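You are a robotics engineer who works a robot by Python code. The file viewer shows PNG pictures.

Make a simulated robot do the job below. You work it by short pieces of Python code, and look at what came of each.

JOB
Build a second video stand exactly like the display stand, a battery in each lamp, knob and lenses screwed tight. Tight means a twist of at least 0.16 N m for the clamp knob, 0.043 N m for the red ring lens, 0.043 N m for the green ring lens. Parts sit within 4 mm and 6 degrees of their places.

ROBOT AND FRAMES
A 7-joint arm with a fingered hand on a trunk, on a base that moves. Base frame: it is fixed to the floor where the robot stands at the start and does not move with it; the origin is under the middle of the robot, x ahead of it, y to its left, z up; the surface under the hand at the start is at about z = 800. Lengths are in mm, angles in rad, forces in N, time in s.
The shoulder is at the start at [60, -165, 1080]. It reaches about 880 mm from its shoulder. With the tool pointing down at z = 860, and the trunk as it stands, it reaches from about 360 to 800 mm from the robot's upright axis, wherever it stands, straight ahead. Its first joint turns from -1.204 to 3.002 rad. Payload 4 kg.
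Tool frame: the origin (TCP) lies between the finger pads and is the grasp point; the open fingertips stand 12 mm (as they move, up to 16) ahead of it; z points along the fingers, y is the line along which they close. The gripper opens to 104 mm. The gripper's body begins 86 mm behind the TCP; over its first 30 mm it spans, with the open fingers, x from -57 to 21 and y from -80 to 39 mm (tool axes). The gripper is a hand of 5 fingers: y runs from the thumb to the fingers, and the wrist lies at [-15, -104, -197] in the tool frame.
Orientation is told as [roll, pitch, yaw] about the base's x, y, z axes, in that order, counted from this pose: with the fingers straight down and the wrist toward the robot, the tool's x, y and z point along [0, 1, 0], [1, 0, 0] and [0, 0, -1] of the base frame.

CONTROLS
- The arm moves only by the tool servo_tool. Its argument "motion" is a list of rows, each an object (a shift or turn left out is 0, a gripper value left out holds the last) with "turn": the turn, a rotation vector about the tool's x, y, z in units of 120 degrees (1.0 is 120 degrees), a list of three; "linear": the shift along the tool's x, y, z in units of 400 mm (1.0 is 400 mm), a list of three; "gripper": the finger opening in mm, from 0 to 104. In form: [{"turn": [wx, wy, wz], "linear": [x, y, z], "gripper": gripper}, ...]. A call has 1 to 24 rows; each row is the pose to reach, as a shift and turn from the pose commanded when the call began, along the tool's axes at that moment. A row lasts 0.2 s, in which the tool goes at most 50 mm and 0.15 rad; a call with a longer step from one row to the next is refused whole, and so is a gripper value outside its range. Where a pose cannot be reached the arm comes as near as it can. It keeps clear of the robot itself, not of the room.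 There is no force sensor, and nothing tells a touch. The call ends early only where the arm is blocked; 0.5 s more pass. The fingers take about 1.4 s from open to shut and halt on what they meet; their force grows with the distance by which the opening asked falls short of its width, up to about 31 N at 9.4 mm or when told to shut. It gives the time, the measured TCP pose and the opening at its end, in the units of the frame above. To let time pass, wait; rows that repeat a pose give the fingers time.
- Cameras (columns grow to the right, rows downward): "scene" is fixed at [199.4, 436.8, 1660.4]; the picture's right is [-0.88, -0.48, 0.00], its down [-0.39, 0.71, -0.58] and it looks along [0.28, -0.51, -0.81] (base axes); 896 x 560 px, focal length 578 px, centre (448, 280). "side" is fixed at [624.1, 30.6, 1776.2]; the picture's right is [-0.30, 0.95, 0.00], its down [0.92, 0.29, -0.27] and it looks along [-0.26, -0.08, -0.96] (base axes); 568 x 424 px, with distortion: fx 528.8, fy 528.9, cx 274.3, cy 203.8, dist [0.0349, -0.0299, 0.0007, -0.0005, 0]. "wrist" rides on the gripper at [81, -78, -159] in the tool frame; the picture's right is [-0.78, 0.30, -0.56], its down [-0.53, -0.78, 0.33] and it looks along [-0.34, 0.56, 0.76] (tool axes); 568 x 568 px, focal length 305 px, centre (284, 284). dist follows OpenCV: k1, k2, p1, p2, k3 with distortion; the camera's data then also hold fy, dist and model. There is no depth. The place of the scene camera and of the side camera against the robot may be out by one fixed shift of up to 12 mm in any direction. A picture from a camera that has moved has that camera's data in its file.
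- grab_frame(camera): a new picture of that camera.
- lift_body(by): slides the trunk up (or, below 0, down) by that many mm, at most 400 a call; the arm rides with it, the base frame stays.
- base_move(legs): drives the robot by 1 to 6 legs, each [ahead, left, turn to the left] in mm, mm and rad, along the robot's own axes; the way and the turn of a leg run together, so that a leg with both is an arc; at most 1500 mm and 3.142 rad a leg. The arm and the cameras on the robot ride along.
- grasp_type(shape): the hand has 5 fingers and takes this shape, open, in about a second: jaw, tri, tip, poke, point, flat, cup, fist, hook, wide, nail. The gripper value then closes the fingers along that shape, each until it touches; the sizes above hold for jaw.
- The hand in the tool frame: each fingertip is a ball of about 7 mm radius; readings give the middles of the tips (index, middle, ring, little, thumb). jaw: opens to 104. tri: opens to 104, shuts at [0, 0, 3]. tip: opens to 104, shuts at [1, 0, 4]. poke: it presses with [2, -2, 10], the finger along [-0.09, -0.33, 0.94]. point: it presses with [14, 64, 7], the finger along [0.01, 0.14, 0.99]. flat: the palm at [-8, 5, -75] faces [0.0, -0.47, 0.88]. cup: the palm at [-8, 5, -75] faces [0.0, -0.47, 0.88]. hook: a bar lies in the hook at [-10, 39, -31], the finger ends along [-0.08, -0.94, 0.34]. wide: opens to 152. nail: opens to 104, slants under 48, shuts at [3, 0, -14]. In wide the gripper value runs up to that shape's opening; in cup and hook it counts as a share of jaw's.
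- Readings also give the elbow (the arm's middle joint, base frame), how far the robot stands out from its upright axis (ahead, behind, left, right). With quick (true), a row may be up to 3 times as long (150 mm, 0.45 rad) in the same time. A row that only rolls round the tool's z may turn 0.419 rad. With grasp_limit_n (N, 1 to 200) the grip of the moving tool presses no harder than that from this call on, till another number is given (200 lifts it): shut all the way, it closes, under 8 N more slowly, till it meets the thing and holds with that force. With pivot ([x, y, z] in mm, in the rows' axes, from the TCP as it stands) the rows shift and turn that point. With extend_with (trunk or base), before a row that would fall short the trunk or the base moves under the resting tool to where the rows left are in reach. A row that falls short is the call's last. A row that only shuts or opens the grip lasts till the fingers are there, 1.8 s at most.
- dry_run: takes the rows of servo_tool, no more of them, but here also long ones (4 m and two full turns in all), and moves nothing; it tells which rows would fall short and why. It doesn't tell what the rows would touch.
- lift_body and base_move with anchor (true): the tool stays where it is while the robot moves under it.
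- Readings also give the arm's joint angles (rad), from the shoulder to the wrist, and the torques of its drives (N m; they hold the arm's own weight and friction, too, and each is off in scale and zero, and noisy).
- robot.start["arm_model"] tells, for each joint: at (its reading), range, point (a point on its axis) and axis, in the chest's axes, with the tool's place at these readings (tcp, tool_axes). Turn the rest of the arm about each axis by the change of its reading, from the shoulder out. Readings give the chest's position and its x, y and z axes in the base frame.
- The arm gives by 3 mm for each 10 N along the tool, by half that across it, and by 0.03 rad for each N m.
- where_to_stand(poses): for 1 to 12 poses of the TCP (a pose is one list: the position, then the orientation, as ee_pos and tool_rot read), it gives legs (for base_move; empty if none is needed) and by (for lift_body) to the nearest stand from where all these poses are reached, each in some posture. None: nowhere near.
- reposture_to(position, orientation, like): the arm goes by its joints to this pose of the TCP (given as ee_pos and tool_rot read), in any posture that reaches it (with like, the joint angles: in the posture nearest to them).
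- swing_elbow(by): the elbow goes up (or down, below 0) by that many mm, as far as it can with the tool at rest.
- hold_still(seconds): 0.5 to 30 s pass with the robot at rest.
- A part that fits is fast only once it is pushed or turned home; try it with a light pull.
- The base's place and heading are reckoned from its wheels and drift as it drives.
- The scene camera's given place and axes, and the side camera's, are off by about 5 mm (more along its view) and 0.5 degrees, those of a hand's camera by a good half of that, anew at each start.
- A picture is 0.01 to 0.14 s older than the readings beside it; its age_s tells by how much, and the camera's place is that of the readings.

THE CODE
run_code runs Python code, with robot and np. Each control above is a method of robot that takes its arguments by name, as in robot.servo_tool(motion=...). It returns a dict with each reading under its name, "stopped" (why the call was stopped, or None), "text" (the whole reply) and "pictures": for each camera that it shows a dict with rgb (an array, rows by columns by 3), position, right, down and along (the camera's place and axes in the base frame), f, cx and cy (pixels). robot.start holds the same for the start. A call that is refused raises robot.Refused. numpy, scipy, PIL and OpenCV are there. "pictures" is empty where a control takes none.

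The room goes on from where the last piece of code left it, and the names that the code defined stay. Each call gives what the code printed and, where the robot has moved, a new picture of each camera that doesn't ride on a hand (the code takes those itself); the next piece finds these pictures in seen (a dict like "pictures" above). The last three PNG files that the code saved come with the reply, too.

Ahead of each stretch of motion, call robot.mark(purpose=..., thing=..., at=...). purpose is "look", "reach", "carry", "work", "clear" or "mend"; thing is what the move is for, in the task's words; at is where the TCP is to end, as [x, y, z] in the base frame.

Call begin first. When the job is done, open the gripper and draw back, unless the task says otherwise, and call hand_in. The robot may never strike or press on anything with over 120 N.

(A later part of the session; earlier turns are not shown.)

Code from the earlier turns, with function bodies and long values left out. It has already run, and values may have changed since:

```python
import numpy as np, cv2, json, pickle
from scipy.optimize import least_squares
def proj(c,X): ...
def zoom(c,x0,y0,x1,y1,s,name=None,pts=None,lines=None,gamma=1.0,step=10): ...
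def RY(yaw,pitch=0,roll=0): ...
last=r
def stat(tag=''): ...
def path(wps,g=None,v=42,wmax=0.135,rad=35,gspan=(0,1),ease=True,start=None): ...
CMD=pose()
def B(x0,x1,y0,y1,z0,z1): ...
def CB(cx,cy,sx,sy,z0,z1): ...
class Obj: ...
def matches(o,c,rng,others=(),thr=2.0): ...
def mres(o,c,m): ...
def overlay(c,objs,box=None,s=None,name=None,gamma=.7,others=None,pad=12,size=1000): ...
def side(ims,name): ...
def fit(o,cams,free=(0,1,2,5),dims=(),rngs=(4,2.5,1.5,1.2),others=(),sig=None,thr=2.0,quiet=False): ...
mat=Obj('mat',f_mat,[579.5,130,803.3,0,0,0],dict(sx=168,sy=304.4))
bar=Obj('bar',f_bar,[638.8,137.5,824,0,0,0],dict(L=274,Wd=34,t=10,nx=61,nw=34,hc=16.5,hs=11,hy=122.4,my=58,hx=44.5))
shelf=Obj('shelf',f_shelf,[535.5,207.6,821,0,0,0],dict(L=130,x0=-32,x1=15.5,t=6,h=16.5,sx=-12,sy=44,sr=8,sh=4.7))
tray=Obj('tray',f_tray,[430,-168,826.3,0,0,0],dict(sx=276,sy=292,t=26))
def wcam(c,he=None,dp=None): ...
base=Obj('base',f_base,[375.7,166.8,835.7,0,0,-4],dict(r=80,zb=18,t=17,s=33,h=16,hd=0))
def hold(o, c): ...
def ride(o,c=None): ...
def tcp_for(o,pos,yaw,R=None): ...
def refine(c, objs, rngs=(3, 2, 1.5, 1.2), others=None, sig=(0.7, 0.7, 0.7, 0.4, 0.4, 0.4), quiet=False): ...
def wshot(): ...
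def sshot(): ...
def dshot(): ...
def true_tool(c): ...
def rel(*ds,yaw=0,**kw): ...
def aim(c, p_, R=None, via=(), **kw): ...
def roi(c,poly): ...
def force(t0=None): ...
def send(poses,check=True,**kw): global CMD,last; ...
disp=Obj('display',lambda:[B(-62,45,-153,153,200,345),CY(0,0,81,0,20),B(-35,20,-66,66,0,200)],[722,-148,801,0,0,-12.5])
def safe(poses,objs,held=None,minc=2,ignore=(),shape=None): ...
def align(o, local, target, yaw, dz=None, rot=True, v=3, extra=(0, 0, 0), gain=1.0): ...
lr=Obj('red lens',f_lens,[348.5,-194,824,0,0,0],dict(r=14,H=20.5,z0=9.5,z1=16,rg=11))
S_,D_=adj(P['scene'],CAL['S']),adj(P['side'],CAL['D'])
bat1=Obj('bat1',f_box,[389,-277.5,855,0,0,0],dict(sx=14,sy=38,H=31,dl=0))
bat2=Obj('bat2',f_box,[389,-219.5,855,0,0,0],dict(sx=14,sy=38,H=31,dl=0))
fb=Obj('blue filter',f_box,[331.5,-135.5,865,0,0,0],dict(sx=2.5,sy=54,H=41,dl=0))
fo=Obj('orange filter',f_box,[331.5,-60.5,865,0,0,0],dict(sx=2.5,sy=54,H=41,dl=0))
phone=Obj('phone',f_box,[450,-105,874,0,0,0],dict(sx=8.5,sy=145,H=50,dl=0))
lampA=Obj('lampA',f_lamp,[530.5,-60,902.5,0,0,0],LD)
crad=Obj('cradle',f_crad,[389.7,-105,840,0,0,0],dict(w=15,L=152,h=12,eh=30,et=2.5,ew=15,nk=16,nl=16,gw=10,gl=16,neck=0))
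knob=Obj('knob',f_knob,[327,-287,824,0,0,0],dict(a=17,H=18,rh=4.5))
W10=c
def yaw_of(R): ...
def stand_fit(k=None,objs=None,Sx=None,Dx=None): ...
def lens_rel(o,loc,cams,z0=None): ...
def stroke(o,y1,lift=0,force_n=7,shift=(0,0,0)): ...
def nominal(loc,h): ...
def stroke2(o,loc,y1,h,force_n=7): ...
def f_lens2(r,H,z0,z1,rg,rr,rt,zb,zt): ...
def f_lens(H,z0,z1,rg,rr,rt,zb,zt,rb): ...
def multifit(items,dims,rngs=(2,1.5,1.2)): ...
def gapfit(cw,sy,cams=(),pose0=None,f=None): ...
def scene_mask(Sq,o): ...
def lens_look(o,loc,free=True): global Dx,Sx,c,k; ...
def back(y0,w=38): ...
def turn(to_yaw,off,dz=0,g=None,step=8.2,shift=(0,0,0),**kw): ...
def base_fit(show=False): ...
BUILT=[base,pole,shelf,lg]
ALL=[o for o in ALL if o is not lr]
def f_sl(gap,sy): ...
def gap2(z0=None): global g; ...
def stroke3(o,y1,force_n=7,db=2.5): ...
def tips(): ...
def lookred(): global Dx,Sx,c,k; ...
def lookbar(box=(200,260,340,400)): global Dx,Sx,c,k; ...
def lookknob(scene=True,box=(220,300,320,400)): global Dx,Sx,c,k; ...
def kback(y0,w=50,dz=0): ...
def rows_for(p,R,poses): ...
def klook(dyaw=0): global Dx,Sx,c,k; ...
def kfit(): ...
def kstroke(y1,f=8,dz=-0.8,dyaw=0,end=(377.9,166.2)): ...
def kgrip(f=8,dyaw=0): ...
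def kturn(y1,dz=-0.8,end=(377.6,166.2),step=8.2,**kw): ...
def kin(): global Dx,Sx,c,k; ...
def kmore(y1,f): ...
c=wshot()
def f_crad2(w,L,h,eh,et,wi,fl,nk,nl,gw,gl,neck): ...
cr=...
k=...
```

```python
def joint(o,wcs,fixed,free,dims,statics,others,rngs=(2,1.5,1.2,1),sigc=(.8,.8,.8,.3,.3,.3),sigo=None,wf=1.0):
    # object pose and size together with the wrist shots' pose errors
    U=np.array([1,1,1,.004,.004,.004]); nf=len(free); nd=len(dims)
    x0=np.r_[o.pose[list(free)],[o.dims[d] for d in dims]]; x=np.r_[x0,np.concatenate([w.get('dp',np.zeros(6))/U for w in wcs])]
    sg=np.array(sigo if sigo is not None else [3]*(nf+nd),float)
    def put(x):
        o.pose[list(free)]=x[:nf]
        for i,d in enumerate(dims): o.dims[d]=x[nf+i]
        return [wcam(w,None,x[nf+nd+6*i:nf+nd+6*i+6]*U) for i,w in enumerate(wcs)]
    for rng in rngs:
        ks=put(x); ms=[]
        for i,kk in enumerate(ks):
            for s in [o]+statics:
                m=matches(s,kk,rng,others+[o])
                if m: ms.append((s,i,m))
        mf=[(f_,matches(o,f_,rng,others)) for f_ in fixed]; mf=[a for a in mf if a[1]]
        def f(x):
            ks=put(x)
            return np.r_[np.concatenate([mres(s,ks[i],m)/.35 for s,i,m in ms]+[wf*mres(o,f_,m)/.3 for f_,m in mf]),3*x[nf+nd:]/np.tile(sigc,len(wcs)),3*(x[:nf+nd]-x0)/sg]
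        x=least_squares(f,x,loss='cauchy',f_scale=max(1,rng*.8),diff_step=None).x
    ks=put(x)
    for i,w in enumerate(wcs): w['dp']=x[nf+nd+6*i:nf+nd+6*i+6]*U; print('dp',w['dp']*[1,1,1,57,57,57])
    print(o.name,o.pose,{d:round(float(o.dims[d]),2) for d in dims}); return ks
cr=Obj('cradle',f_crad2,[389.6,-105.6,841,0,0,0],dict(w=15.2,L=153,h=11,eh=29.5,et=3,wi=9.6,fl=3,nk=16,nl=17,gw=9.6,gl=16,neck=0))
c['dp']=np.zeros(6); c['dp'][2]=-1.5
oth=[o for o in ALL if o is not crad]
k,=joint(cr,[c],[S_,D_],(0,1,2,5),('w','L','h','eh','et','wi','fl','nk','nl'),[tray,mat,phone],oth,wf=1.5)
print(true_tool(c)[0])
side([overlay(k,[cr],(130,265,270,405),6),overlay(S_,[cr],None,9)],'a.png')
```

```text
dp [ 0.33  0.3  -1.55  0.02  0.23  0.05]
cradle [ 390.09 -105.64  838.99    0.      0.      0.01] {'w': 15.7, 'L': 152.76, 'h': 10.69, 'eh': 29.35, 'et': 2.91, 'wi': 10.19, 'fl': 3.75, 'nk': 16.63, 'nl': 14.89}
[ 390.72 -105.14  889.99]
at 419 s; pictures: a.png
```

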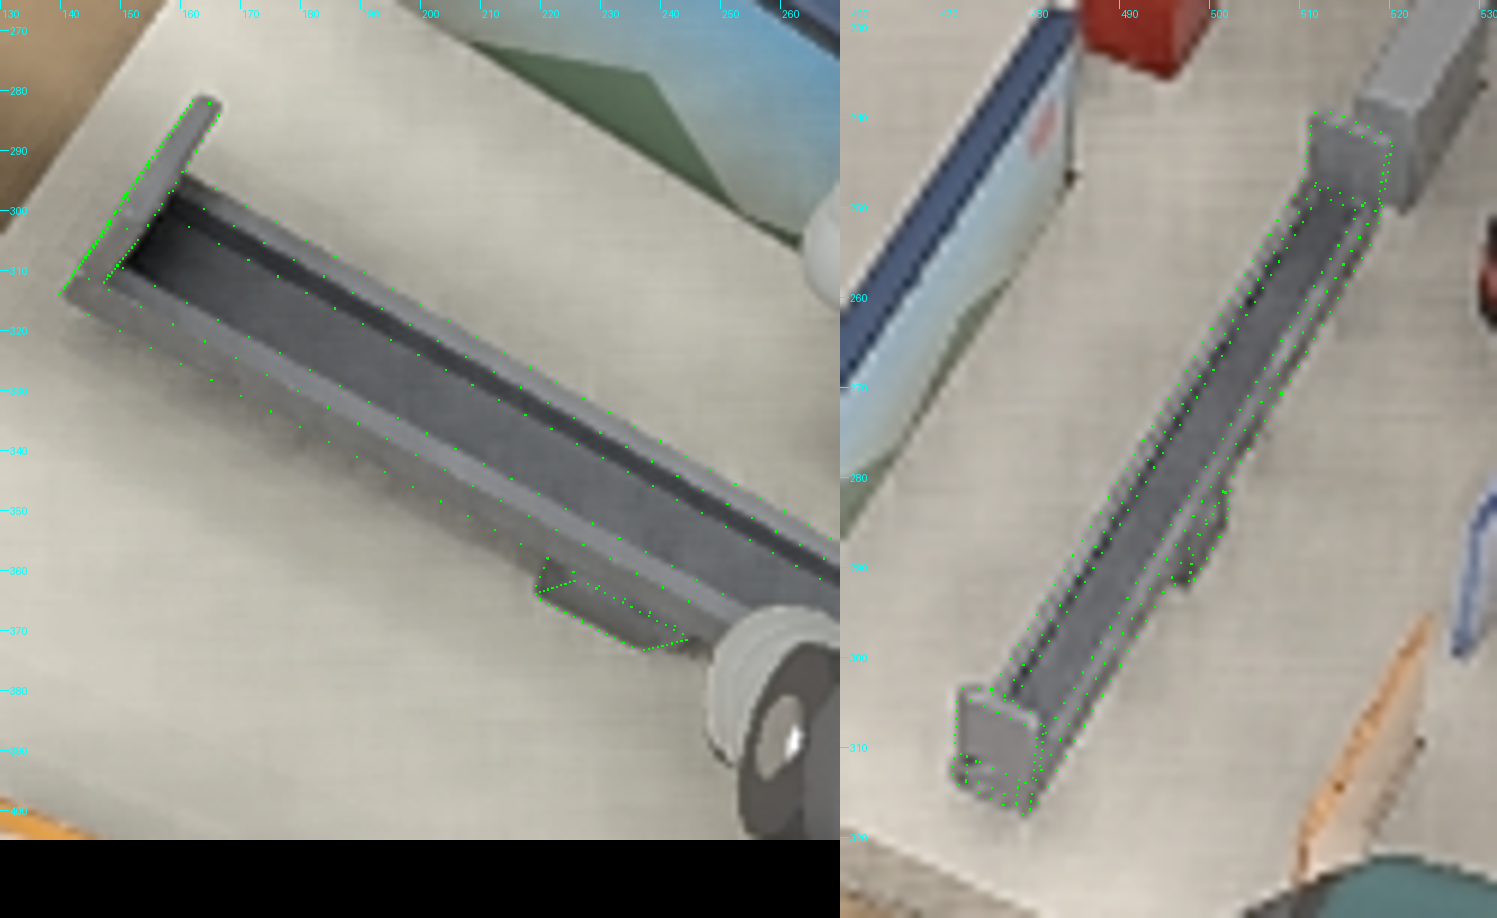

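```python
ALL[ALL.index(crad)]=cr; crad=cr
GC=np.array([390.1+1.5,-105.64,848.3])
aim(c,GC,RY(0),v=16)
c=wshot(); k=refine(c,[crad,phone,tray],others=ALL); tt=true_tool(c); d=GC-tt[0]; print(tt[0],d); d=d if np.linalg.norm(d)>1.2 else d*0
p=CMD[0]+d
send([(p,CMD[1],26),(p,CMD[1],0)],grasp_limit_n=18); tips()
c=wshot(); k=refine(c,[phone,tray,mat,fo],others=ALL); fit(crad,[k],free=range(6),rngs=(2,1.5,1.2),sig=[.5]*3+[1]*3,others=[o for o in ALL if o is not crad]); hold(crad,c)
robot.mark(purpose='carry',thing='phone cradle',at=[336.,173.,1049.])
rel((0,0,8),(0,0,42),v=12); tips()
c=wshot(); Sx=sshot(); Sx['cam']='scene'; Dx=dshot(); Dx['cam']='side'; crad.dims['neck']=1; ride(crad,c); k=refine(c,[phone,tray,mat,fo],others=ALL); ride(crad,c)
fit(crad,[k],free=range(6),rngs=(3,2,1.5,1.2),sig=[.7]*3+[2]*3); hold(crad,c)
side([overlay(k,[crad],(130,250,330,450),4),zoom(c,215,335,275,395,13,gamma=.8)],'a.png')
```

```text
t 419.9 pos [ 393.  -105.4  850.3] rpy [ 0.06 -0.4   0.29] | meas-cmd [ 0.69  0.6  -0.01] [ 0.17  0.15 -0.  ] | open 32.0 elbow [44.5, -233.7, 1225.2]
dp [-0.47  0.29 -1.12 -0.01  0.02 -0.03] [('cradle', 324), ('phone', 69), ('tray', 81)]
[ 392.48 -105.4   848.99] [-0.88 -0.24 -0.69]
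   tips [  8.1  11.7   3.7  -9.4  12.6   4.5   0.2 -12.1   2.6] open 9.8 torq [9.51, -2.64, 7.64, -0.43, -0.25, 0.28, 0.16]
dp [-0.51 -0.89 -1.22  0.2   0.25 -0.07] [('phone', 135), ('tray', 51), ('mat', 62), ('orange filter', 172)]
cradle [ 390.85 -105.87  837.25    0.52   -5.22   -0.76] {'w': 15.7, 'L': 152.76, 'h': 10.69, 'eh': 29.35, 'et': 2.91, 'wi': 10.19, 'fl': 3.75, 'nk': 16.63, 'nl': 14.89, 'gw': 9.6, 'gl': 16.0, 'neck': 0.0} sd [0.58 0.52 1.52 1.01 0.46 0.39] [('wr', 163, 0.18)]
in hand cradle [ 0.98 -2.1  11.58] [ 0.28 -5.11 -0.88]
 t 423.2 pos [ 392.7 -105.9  890.6] rpy [ 0.06 -0.4   0.29] | meas-cmd [ 0.39  0.1  -1.71] [ 0.17  0.15 -0.  ] | open 9.2 elbow [22.2, -239.9, 1223.8]
   tips [  8.1  11.7   3.7  -9.4  12.6   4.5   0.2 -12.1   2.6] open 9.2 torq [9.31, -3.41, 8.4, -0.52, -0.22, 0.42, 0.14]
dp [ 0.24 -0.84 -0.51  0.21  0.21 -0.01] [('phone', 113), ('tray', 72), ('mat', 55), ('orange filter', 193)]
cradle [ 389.72 -106.46  880.55    0.6    -7.95   -1.43] {'w': 15.7, 'L': 152.76, 'h': 10.69, 'eh': 29.35, 'et': 2.91, 'wi': 10.19, 'fl': 3.75, 'nk': 16.63, 'nl': 14.89, 'gw': 9.6, 'gl': 16.0, 'neck': 1.0} sd [0.19 0.07 0.47 0.22 0.25 0.13] [('wr', 262, 0.24)]
in hand cradle [ 0.03 -3.78  9.16] [ 0.34 -7.76 -1.65]
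at 423 s; pictures: scene, side, a.png
```

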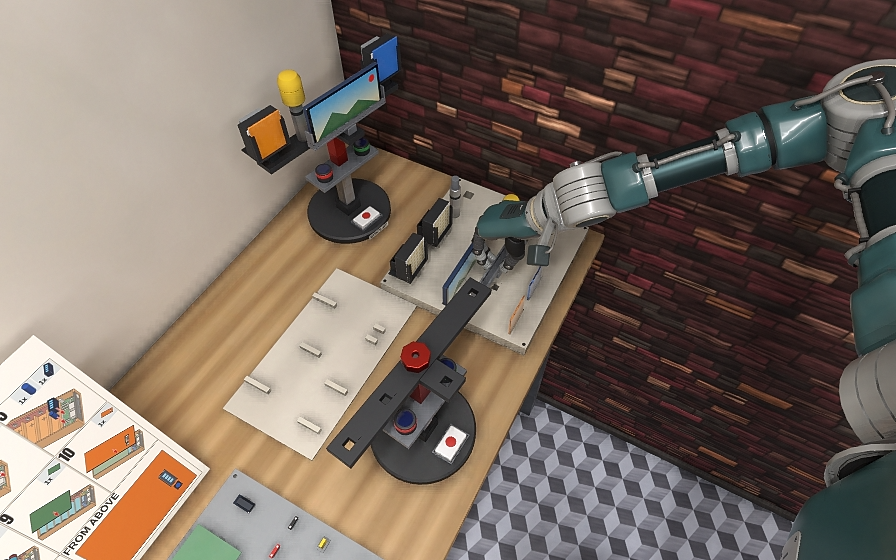

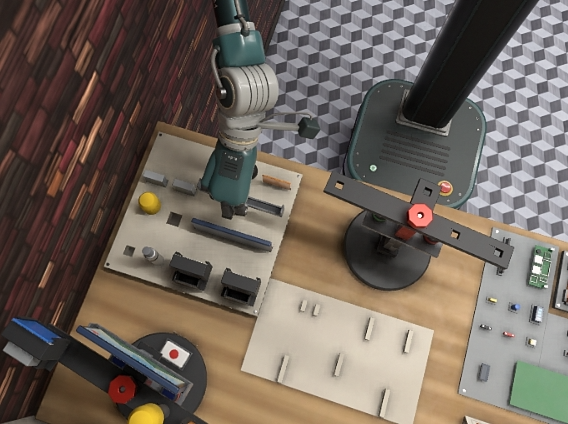

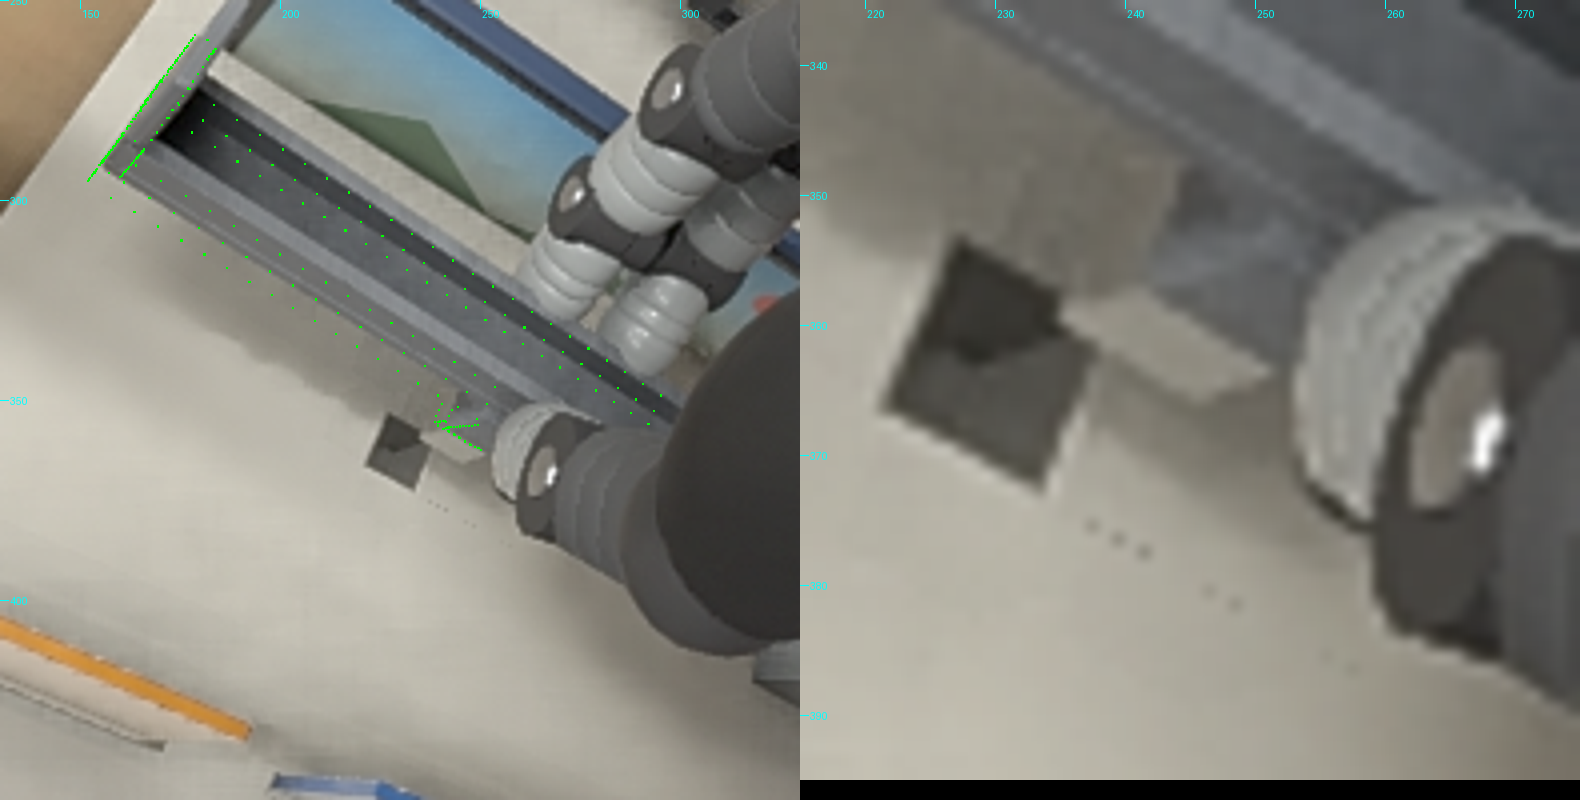

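```python
def score(o,cams,others=()):
    s=0
    for kk in cams:
        m=matches(o,kk,1.2,list(others))
        if m: r=mres(o,kk,m); s+=np.sum(np.exp(-(r/.35)**2))
    return s
def mfit(o,cams,pert,n=24,free=range(6),sig=(1,1,1,2,2,2),others=(),rngs=(2,1.5,1.2),seed=0,show=3):
    rs=np.random.RandomState(seed); p0=o.pose.copy(); res=[]
    for i in range(n):
        o.pose[:]=p0+(rs.uniform(-1,1,6)*pert if i else 0)
        try:
            fit(o,cams,free=free,rngs=rngs,sig=list(sig),others=others,quiet=True); res.append((score(o,cams,others),o.pose.copy()))
        except Exception as e: pass
    res.sort(key=lambda a:-a[0]); o.pose[:]=res[0][1]
    for a in res[:show]: print('  score %.0f'%a[0],a[1])
tt=true_tool(c); crad.pose[:]=np.r_[tt[0]+tt[1]@[0,-1.5,9.8],0,0,0]
mfit(crad,[k],np.array([1.5,1,1,1,3,3]),n=40,show=6); hold(crad,c)
side([overlay(k,[crad],(140,240,320,420),5),overlay(k,[crad],(215,335,275,395),13)],'a.png')
```

```text
score 209 [ 392.13 -106.53  879.42    0.94    1.23   -1.64]
  score 209 [ 392.12 -106.52  879.44    0.99    1.24   -1.61]
  score 209 [ 392.1  -106.52  879.46    0.98    1.28   -1.63]
  score 208 [ 392.08 -106.52  879.53    1.01    1.2    -1.61]
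  score 207 [ 392.03 -106.52  879.63    1.06    1.21   -1.58]
  score 207 [ 392.2  -106.53  879.28    0.72    1.22   -1.74]
in hand cradle [-0.06 -1.38 10.3 ] [ 0.69  1.41 -1.9 ]
at 423 s; pictures: a.png
```

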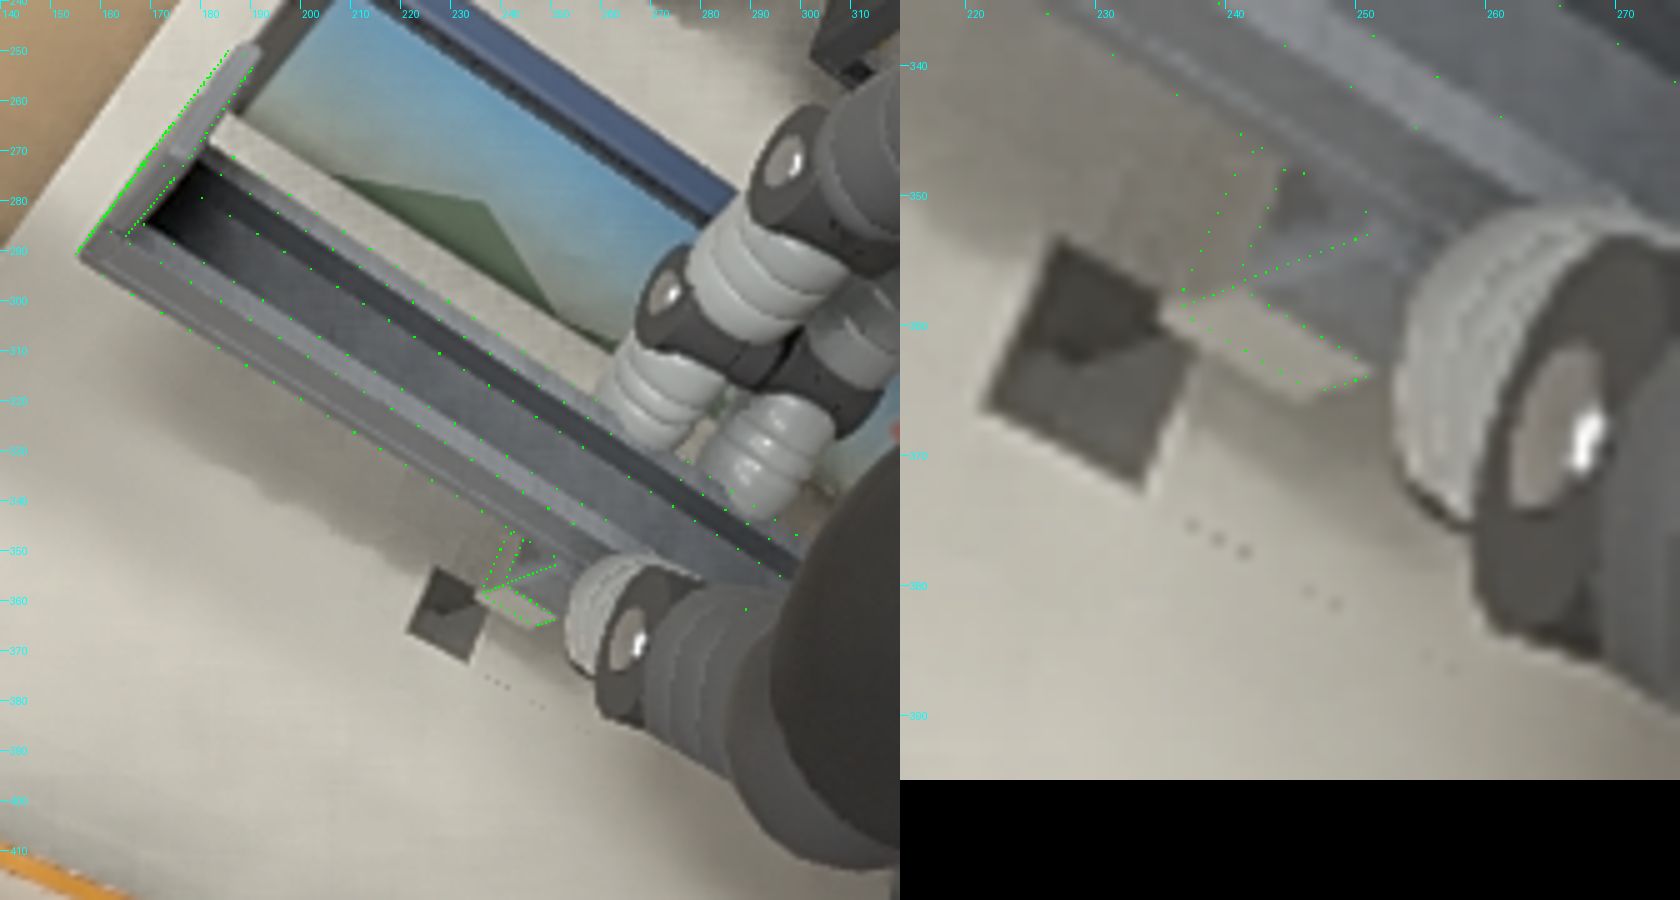

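```python
crad.dims.update(nk=14,nl=15.5,gl=19,gw=10)
fit(crad,[k],free=range(6),dims=('nk','nl','gw','gl'),rngs=(1.5,1.2,1),sig=[.5,.5,.5,1,1,1,1.5,1,.5,2]); hold(crad,c)
side([overlay(k,[crad],(140,240,320,420),5),overlay(k,[crad],(225,340,265,380),20)],'a.png')
```

```text
cradle [ 392.17 -106.52  879.37    1.03    1.11   -1.59] {'w': 15.7, 'L': 152.76, 'h': 10.69, 'eh': 29.35, 'et': 2.91, 'wi': 10.19, 'fl': 3.75, 'nk': 13.43, 'nl': 15.04, 'gw': 9.8, 'gl': 18.45, 'neck': 1.0} sd [0.18 0.07 0.37 0.23 0.35 0.15 1.92 2.27 0.3  2.25] [('wr', 320, 0.14)]
in hand cradle [-0.05 -1.33 10.34] [ 0.78  1.3  -1.85]
at 423 s; pictures: a.png
```

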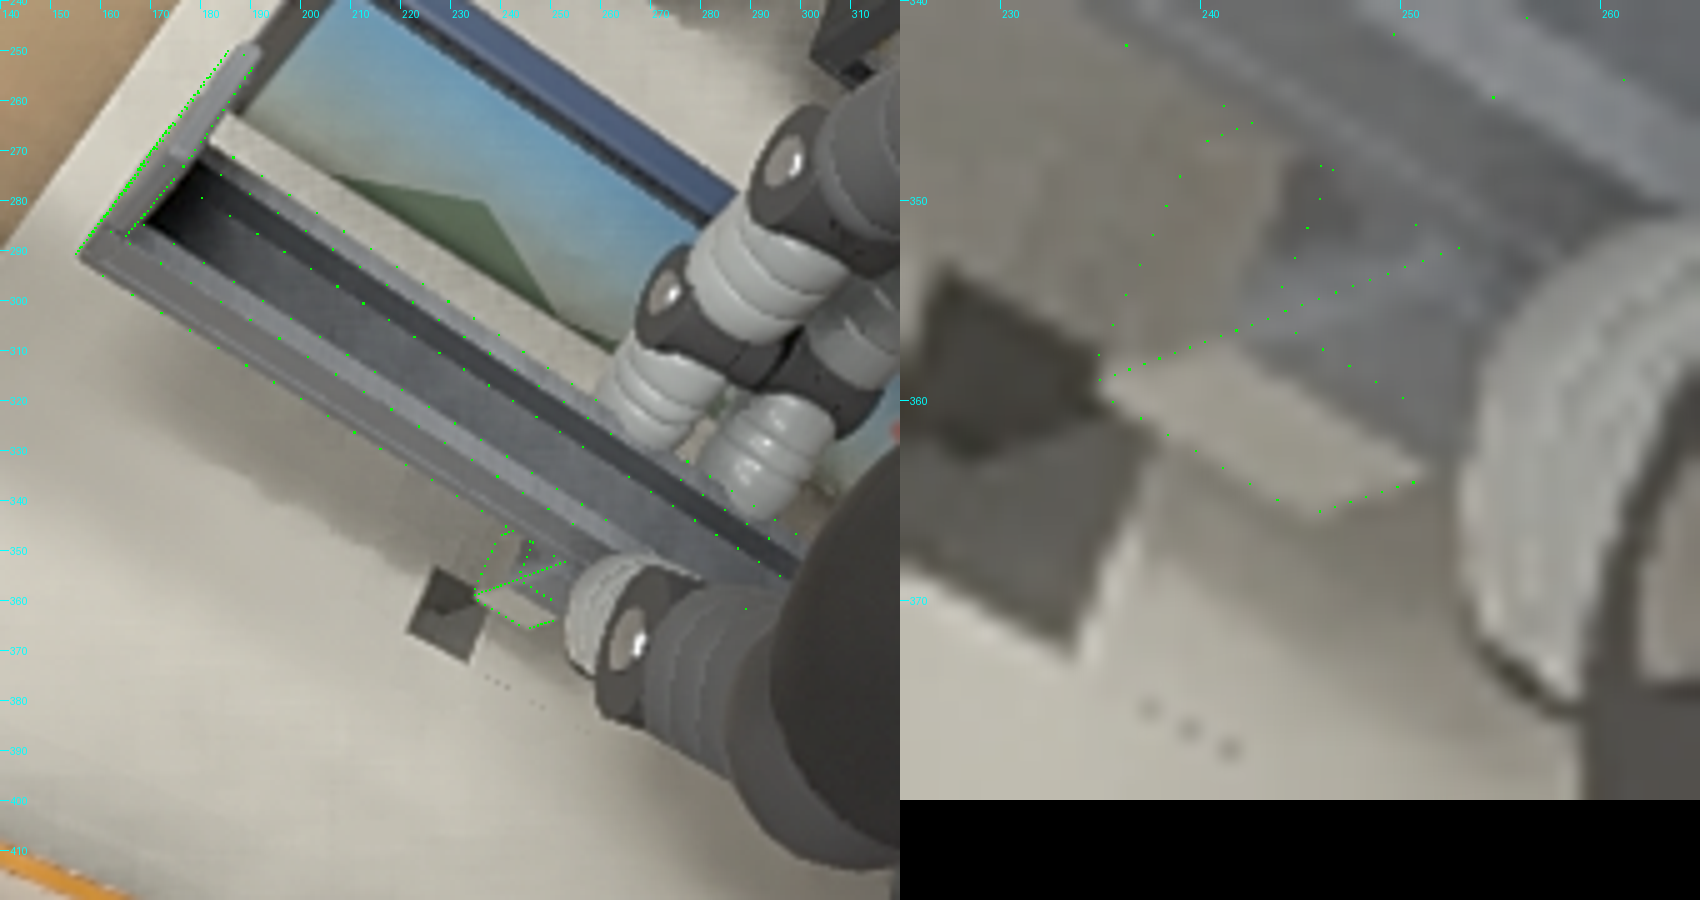

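```python
crad.dims.update(nk=16,nl=15,gl=18.5,gw=9.8); ALL.remove(crad)
HN=bar.w([-43.95,0,0]); print(HN)
pT,RT=tcp_for(crad,HN+[0,0,33.5+7],-6.8)
p0=CMD[0].copy()
ps=path([(np.array([385,-95,1040.]),CMD[1]),(np.array([352,0,1112.]),RT),(pT+[0,-20,32],RT),(pT+[0,0,18],RT),(pT,RT)])
safe(ps,ALL+BUILT+[disp],crad)
send(ps); stat(); tips()
def lookin(o,tipl,statics=None,box=None,s=6,sig=(.4,.4,.4,.7,.7,.7),extra=(),name='a.png',rngs=(1.5,1.2,1)):
    global c,k,Sx,Dx
    c=wshot(); Sx=sshot(); Sx['cam']='scene'; Dx=dshot(); Dx['cam']='side'
    st=statics or [bar,knob,base,shelf,lr,mat]
    ride(o,c); k=refine(c,st,others=BUILT+[o,mat],quiet=True); ride(o,c); k=refine(c,st,others=BUILT+[o,mat],rngs=(1.5,1.2,1),quiet=True); ride(o,c)
    fit(o,[k],free=range(6),rngs=rngs,sig=list(sig),others=BUILT,quiet=True)
    tt=true_tool(c); print('dp',c['dp']*[1,1,1,57,57,57]); print(o.name,o.pose,'tip',o.w(tipl),'inhand',tt[1].T@(o.pose[:3]-tt[0]),'cmd',CMD[0],'F',force()); tips()
    u=proj(k,o.w(tipl)); u=np.round(np.array(u).ravel()).astype(int)
    return side([overlay(k,[o]+st,(90,200,370,480),3),overlay(k,[o]+st,box or (u[0]-35,u[1]-35,u[0]+35,u[1]+35),12 if box is None else s)]+list(extra),name)
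TQ0=np.array(last['joint torques']); lookin(crad,[0,0,-33.5])
```

```text
[ 334.64  172.82 1024.3 ]
13 rows; clearance {'knob': (20.2, 'held', 12), 'bar': (7.2, 'held', 12)}
 t 426.4 pos [ 336.1  176.1 1076.6] rpy [-0.52 -1.15 -4.98] | meas-cmd [0.34 3.18 1.43] [ 0.31  0.11 -0.04] | open 8.9 elbow [178.4, -141.7, 1315.1]
   tips [  8.1  11.7   3.7  -9.4  12.6   4.5   0.2 -12.1   2.6] open 8.9 torq [12.3, -3.39, 7.29, -2.73, -0.69, -0.12, 0.09]
dp [ 0.73 -1.81 -1.78  0.21  0.03  0.13]
cradle [ 335.65  173.73 1065.06    1.34    0.64   -5.31] tip [ 335.35  174.54 1031.57] inhand [-0.17 -1.42  9.91] cmd [ 335.76  172.92 1075.17] F [-0. -0. -0.]
   tips [  8.1  11.7   3.7  -9.4  12.6   4.5   0.2 -12.1   2.6] open 8.9 torq [12.3, -3.39, 7.29, -2.73, -0.69, -0.12, 0.09]
at 426 s; pictures: scene, side, a.png
```

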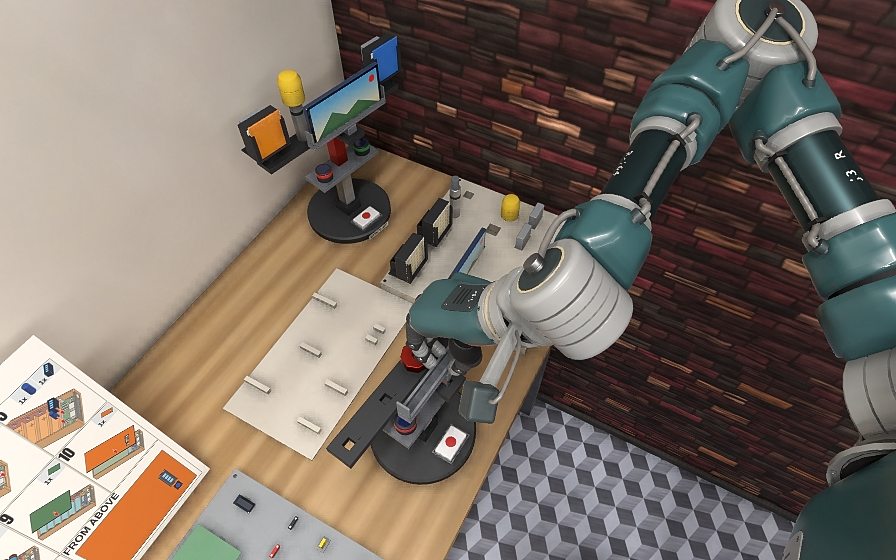

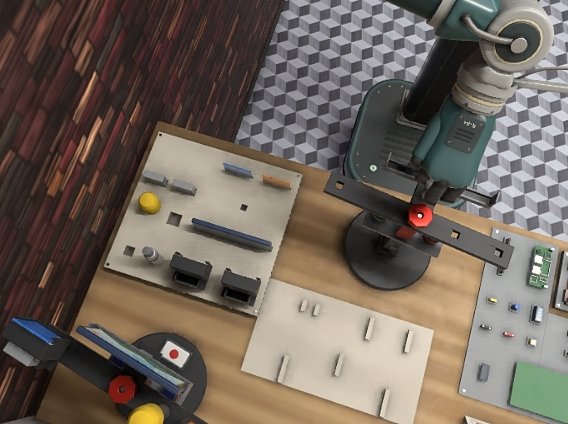

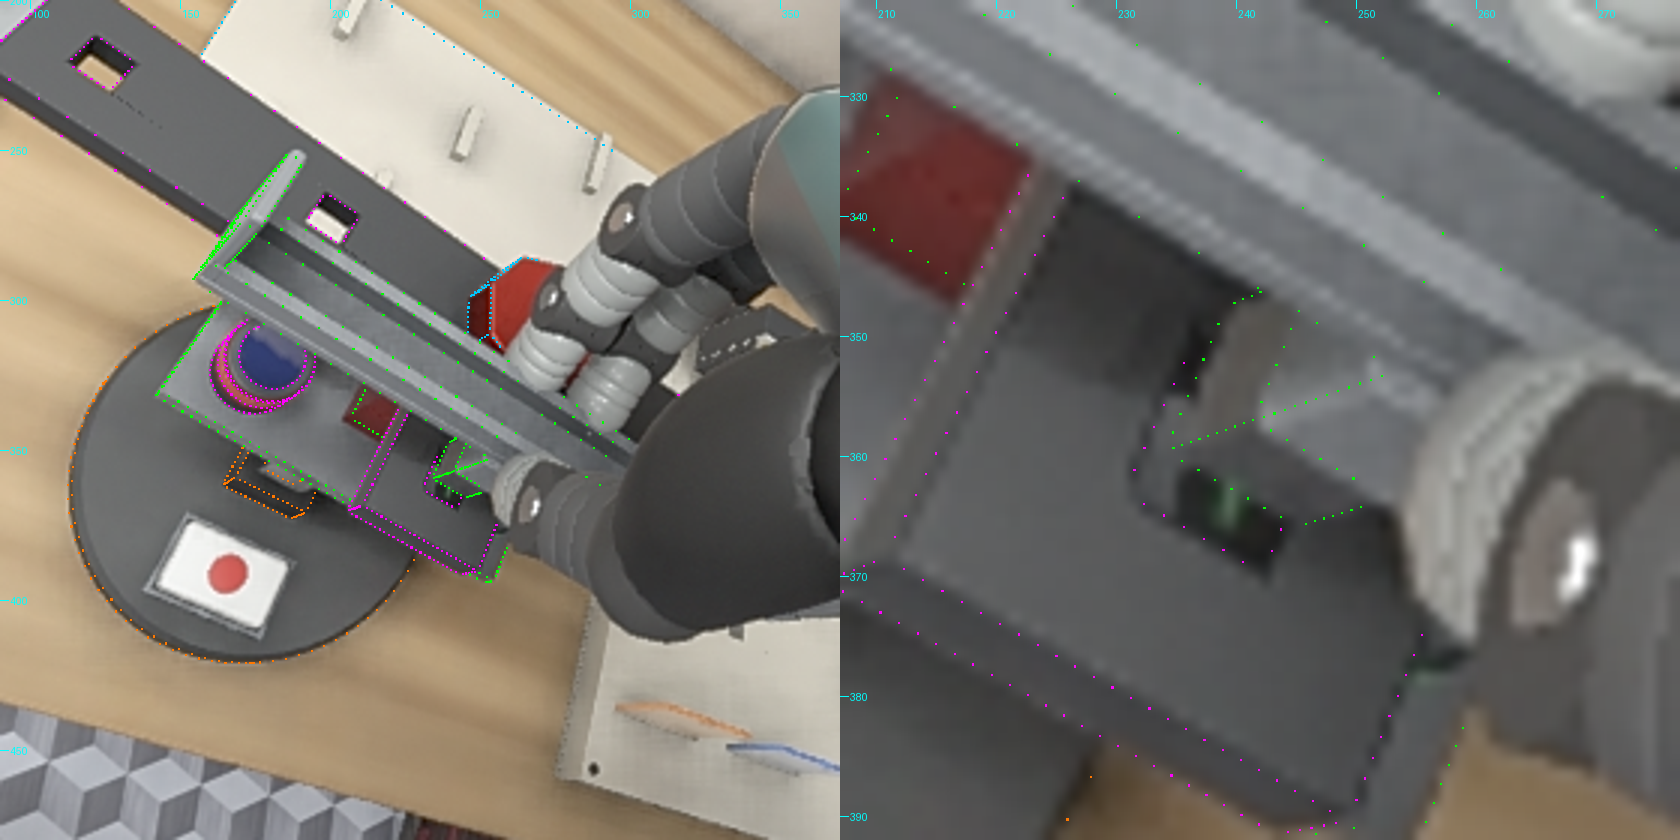

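```python
Sc=roi(Sx,[(392,398),(425,365),(447,362),(450,372),(415,425),(398,425)])
mfit(crad,[k,Sc],np.array([.7,.7,.7,1,1.5,1.5]),n=16,others=BUILT,rngs=(1.5,1.2,1)); print(crad.w([0,0,-33.5]))
side([overlay(k,[crad,bar],(140,240,300,400),5,gamma=.6),zoom(c,222,338,262,378,20,gamma=.5),overlay(Sx,[crad,bar],(385,350,465,430),10)],'a.png')
```

```text
score 334 [ 335.58  173.74 1065.2     1.37    0.65   -5.28]
  score 334 [ 335.61  173.69 1065.11    1.31    0.63   -5.32]
  score 334 [ 335.6   173.75 1065.16    1.39    0.66   -5.27]
[ 335.27  174.57 1031.71]
at 426 s; pictures: none, as the robot has not moved
```

```python
side([overlay(k,[crad,bar],(140,240,300,400),5,gamma=.6),overlay(Sx,[crad,bar],(385,350,465,430),10)],'b.png')
hold(crad,c)
align(crad,[0,0,-33.5],HN,-6.8,[-0.5,-5]); lookin(crad,[0,0,-33.5])
```

```text
in hand cradle [-0.16 -1.49  9.77] [ 1.65  1.74 -0.43]
correct [-1.02 -0.72  0.02] [-1.43 -0.5  -1.51]
 t 427.2 pos [ 336.   171.5 1070.5] rpy [-2.23 -1.66 -6.59] | meas-cmd [ 1.26 -0.71  0.31] [-0.02  0.26 -0.18] | open 8.9 elbow [185.3, -132.3, 1314.7]
dp [ 1.09  0.79 -0.22  0.07 -0.02  0.16]
cradle [ 336.31  172.41 1059.83   -0.33   -0.02   -6.78] tip [ 336.3   172.22 1026.33] inhand [-0.16 -1.44  9.84] cmd [ 334.74  172.21 1070.19] F [ 1.18  2.01 -0.57]
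   tips [  8.1  11.7   3.7  -9.4  12.6   4.5   0.2 -12.1   2.6] open 8.9 torq [12.3, -2.46, 6.95, -2.37, -0.78, -0.14, 0.13]
at 427 s; pictures: scene, side, b.png, a.png
```

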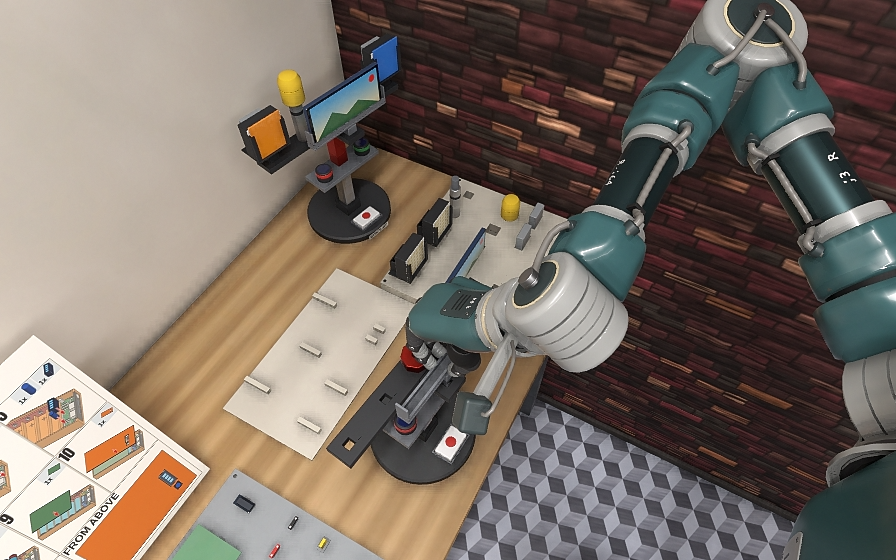

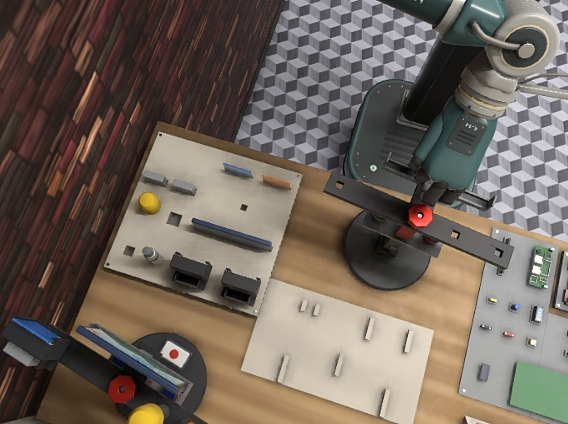

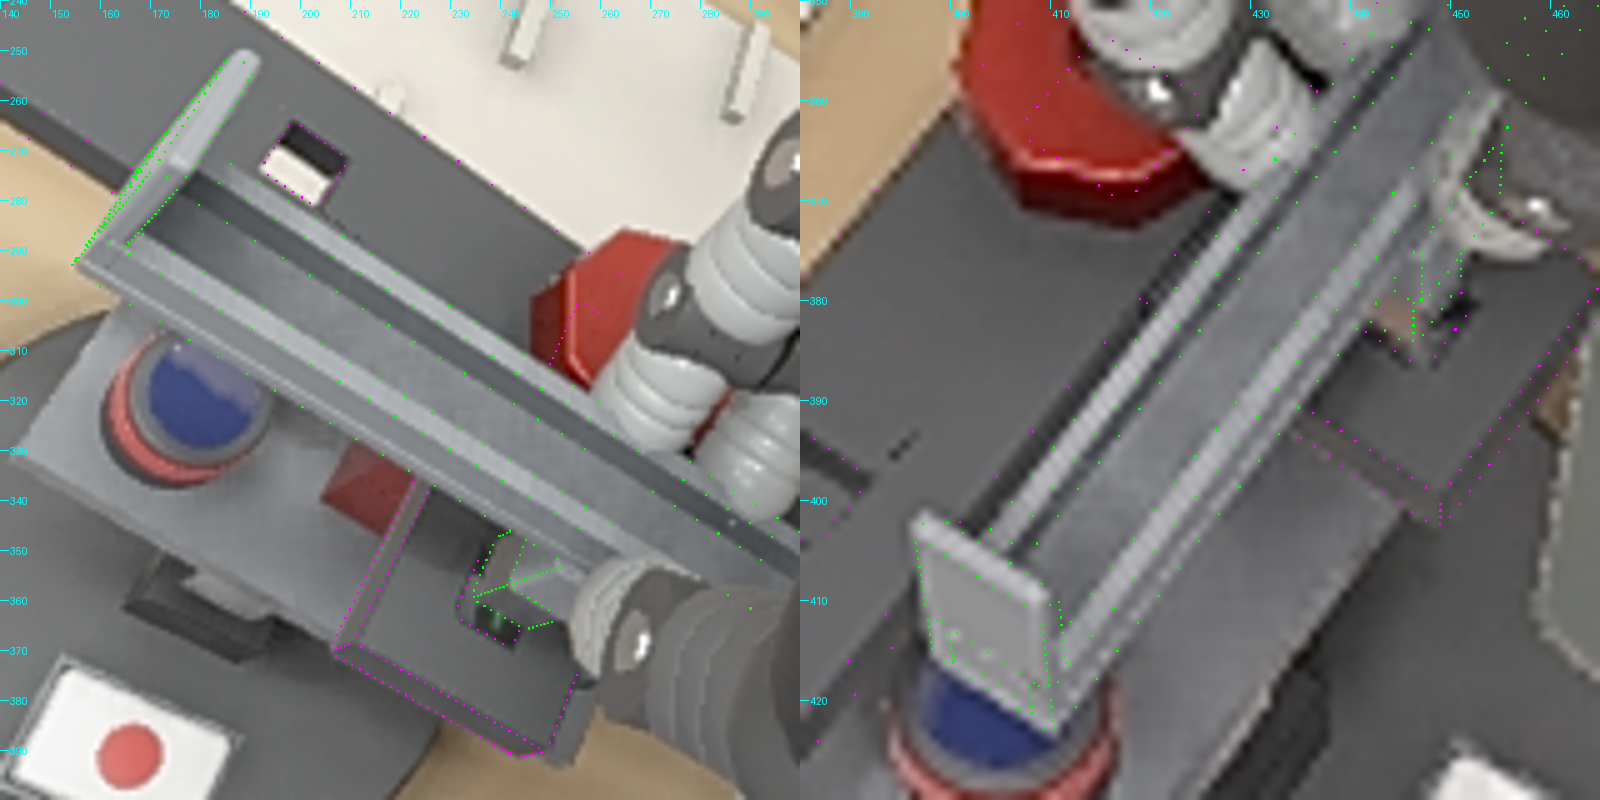

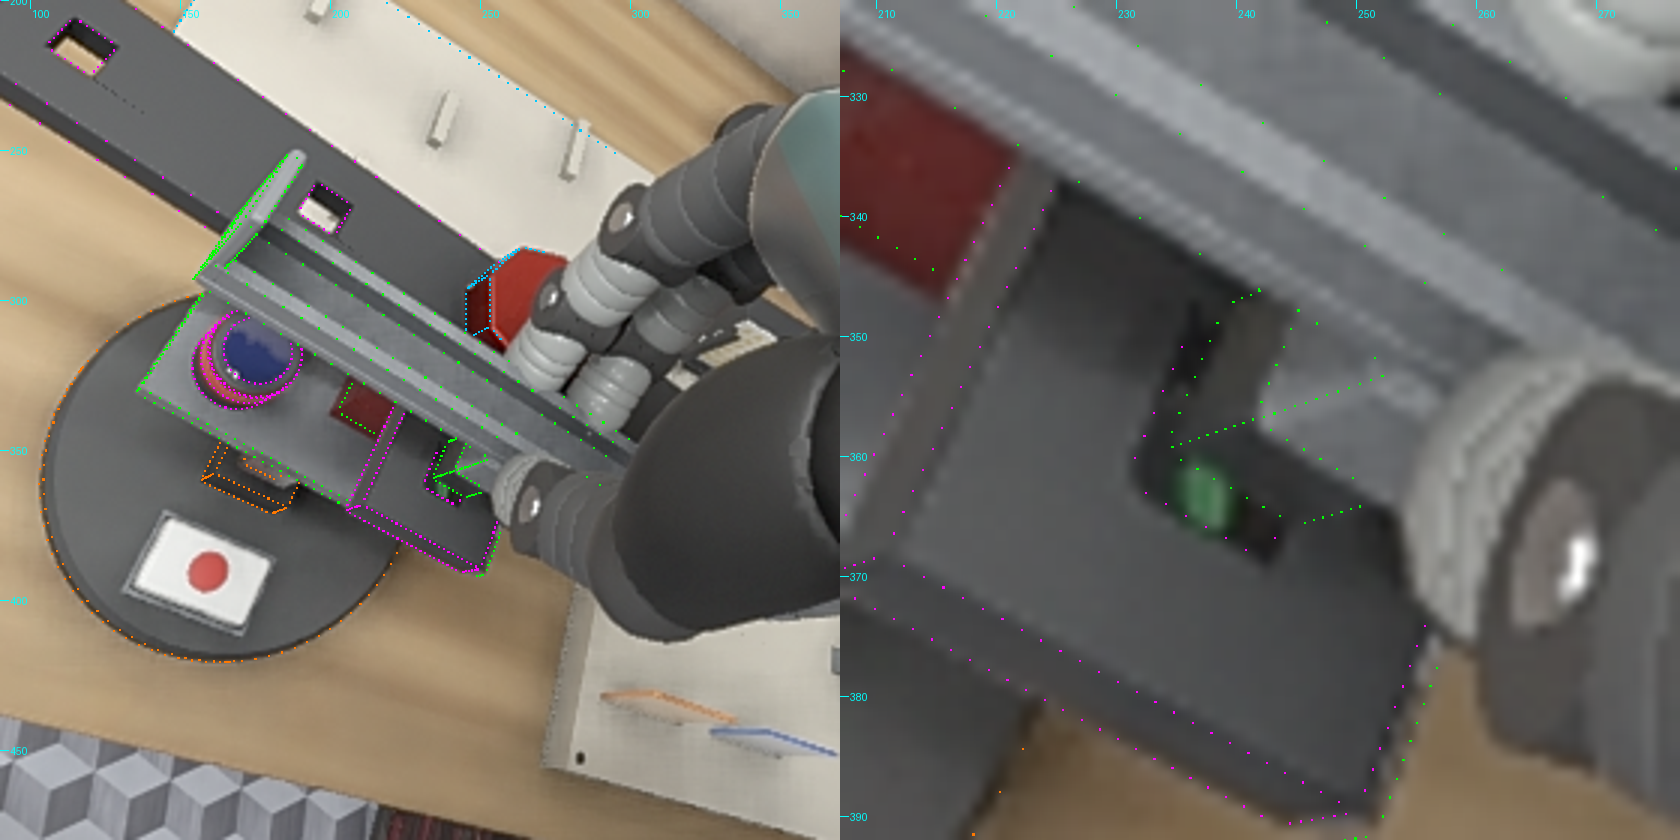

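```python
align(crad,[0,0,-33.5],HN,-6.8,[-0.6],rot=False); lookin(crad,[0,0,-33.5])
```

```text
correct [-1.66  0.6   0.  ] [0. 0. 0.]
 t 427.9 pos [ 334.9  173.1 1069.3] rpy [-2.18 -1.66 -6.59] | meas-cmd [ 1.82  0.3  -0.29] [ 0.04  0.26 -0.18] | open 8.9 elbow [185.6, -132.9, 1314.5]
dp [ 2.02 -0.8  -0.12  0.15 -0.09  0.16]
cradle [ 335.58  172.22 1058.95   -0.23   -0.11   -6.76] tip [ 335.63  172.08 1025.45] inhand [-0.12 -1.38  9.96] cmd [ 333.08  172.8  1069.59] F [0.93 0.71 0.77]
   tips [  8.1  11.7   3.7  -9.4  12.6   4.5   0.2 -12.1   2.6] open 8.9 torq [11.85, -3.22, 6.71, -2.17, -0.89, -0.27, 0.21]
at 428 s; pictures: scene, side, a.png
```

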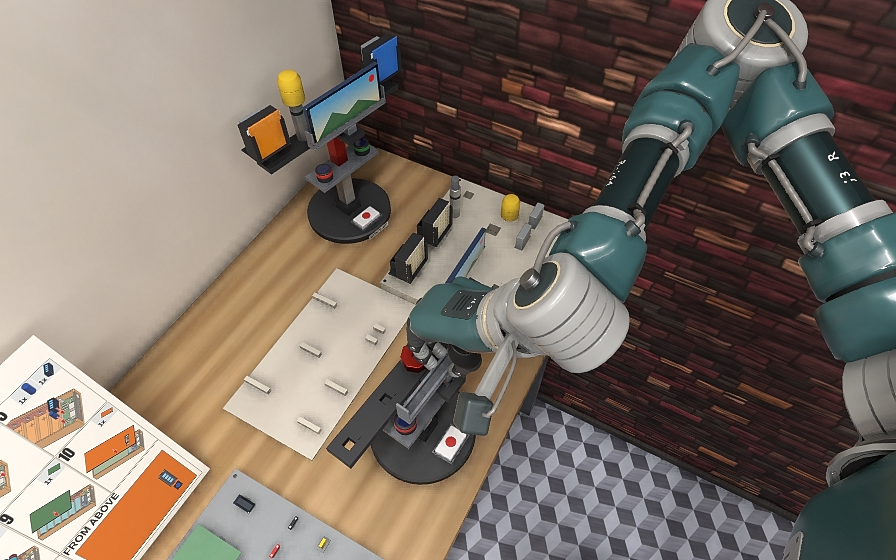

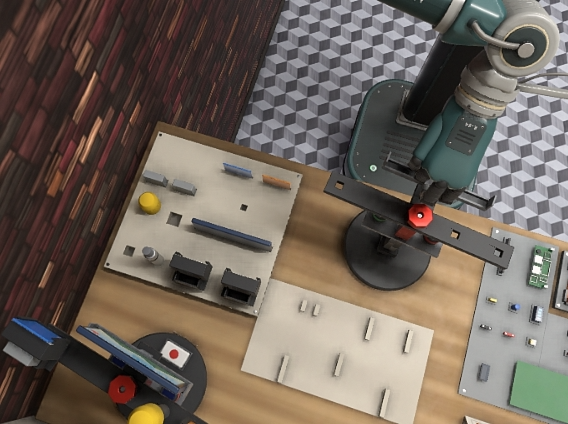

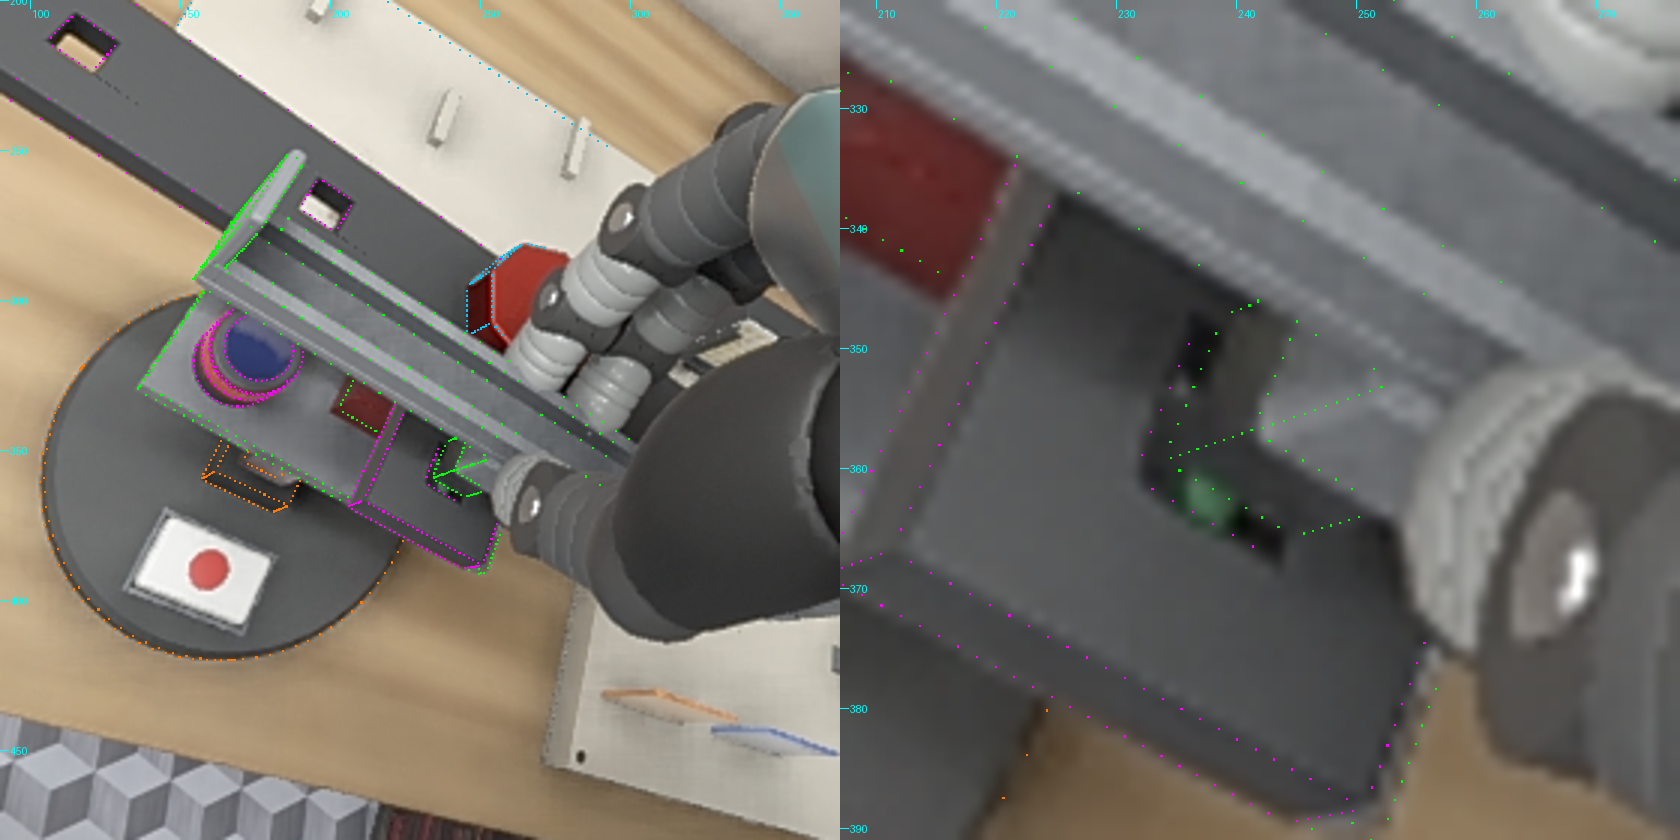

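```python
TQ0=np.array(last['joint torques'])
align(crad,[0,0,-33.5],HN,-6.8,[0,-1.5,-6],rot=False,v=1.6); lookin(crad,[0,0,-33.5])
```

```text
correct [-0.98  0.74  0.  ] [0. 0. 0.]
 t 429.1 pos [ 333.9  174.6 1066.2] rpy [-2.12 -1.78 -6.47] | meas-cmd [1.81 1.06 2.61] [ 0.09  0.14 -0.06] | open 9.8 elbow [188.9, -131.6, 1311.8]
dp [ 2.09 -0.6  -0.39  0.13  0.01  0.15]
cradle [ 334.45  173.75 1055.61   -0.62    0.27   -5.38] tip [ 334.26  173.4  1022.11] inhand [ 0.38 -1.65  9.81] cmd [ 332.09  173.54 1063.59] F [-0.38  2.05  4.78]
   tips [  7.7  11.3   4.1  -6.5  11.4   4.   -0.1 -13.8   2.8] open 9.8 torq [9.96, -2.16, 4.93, -2.17, -0.18, -0.04, 0.06]
at 429 s; pictures: scene, side, a.png
```

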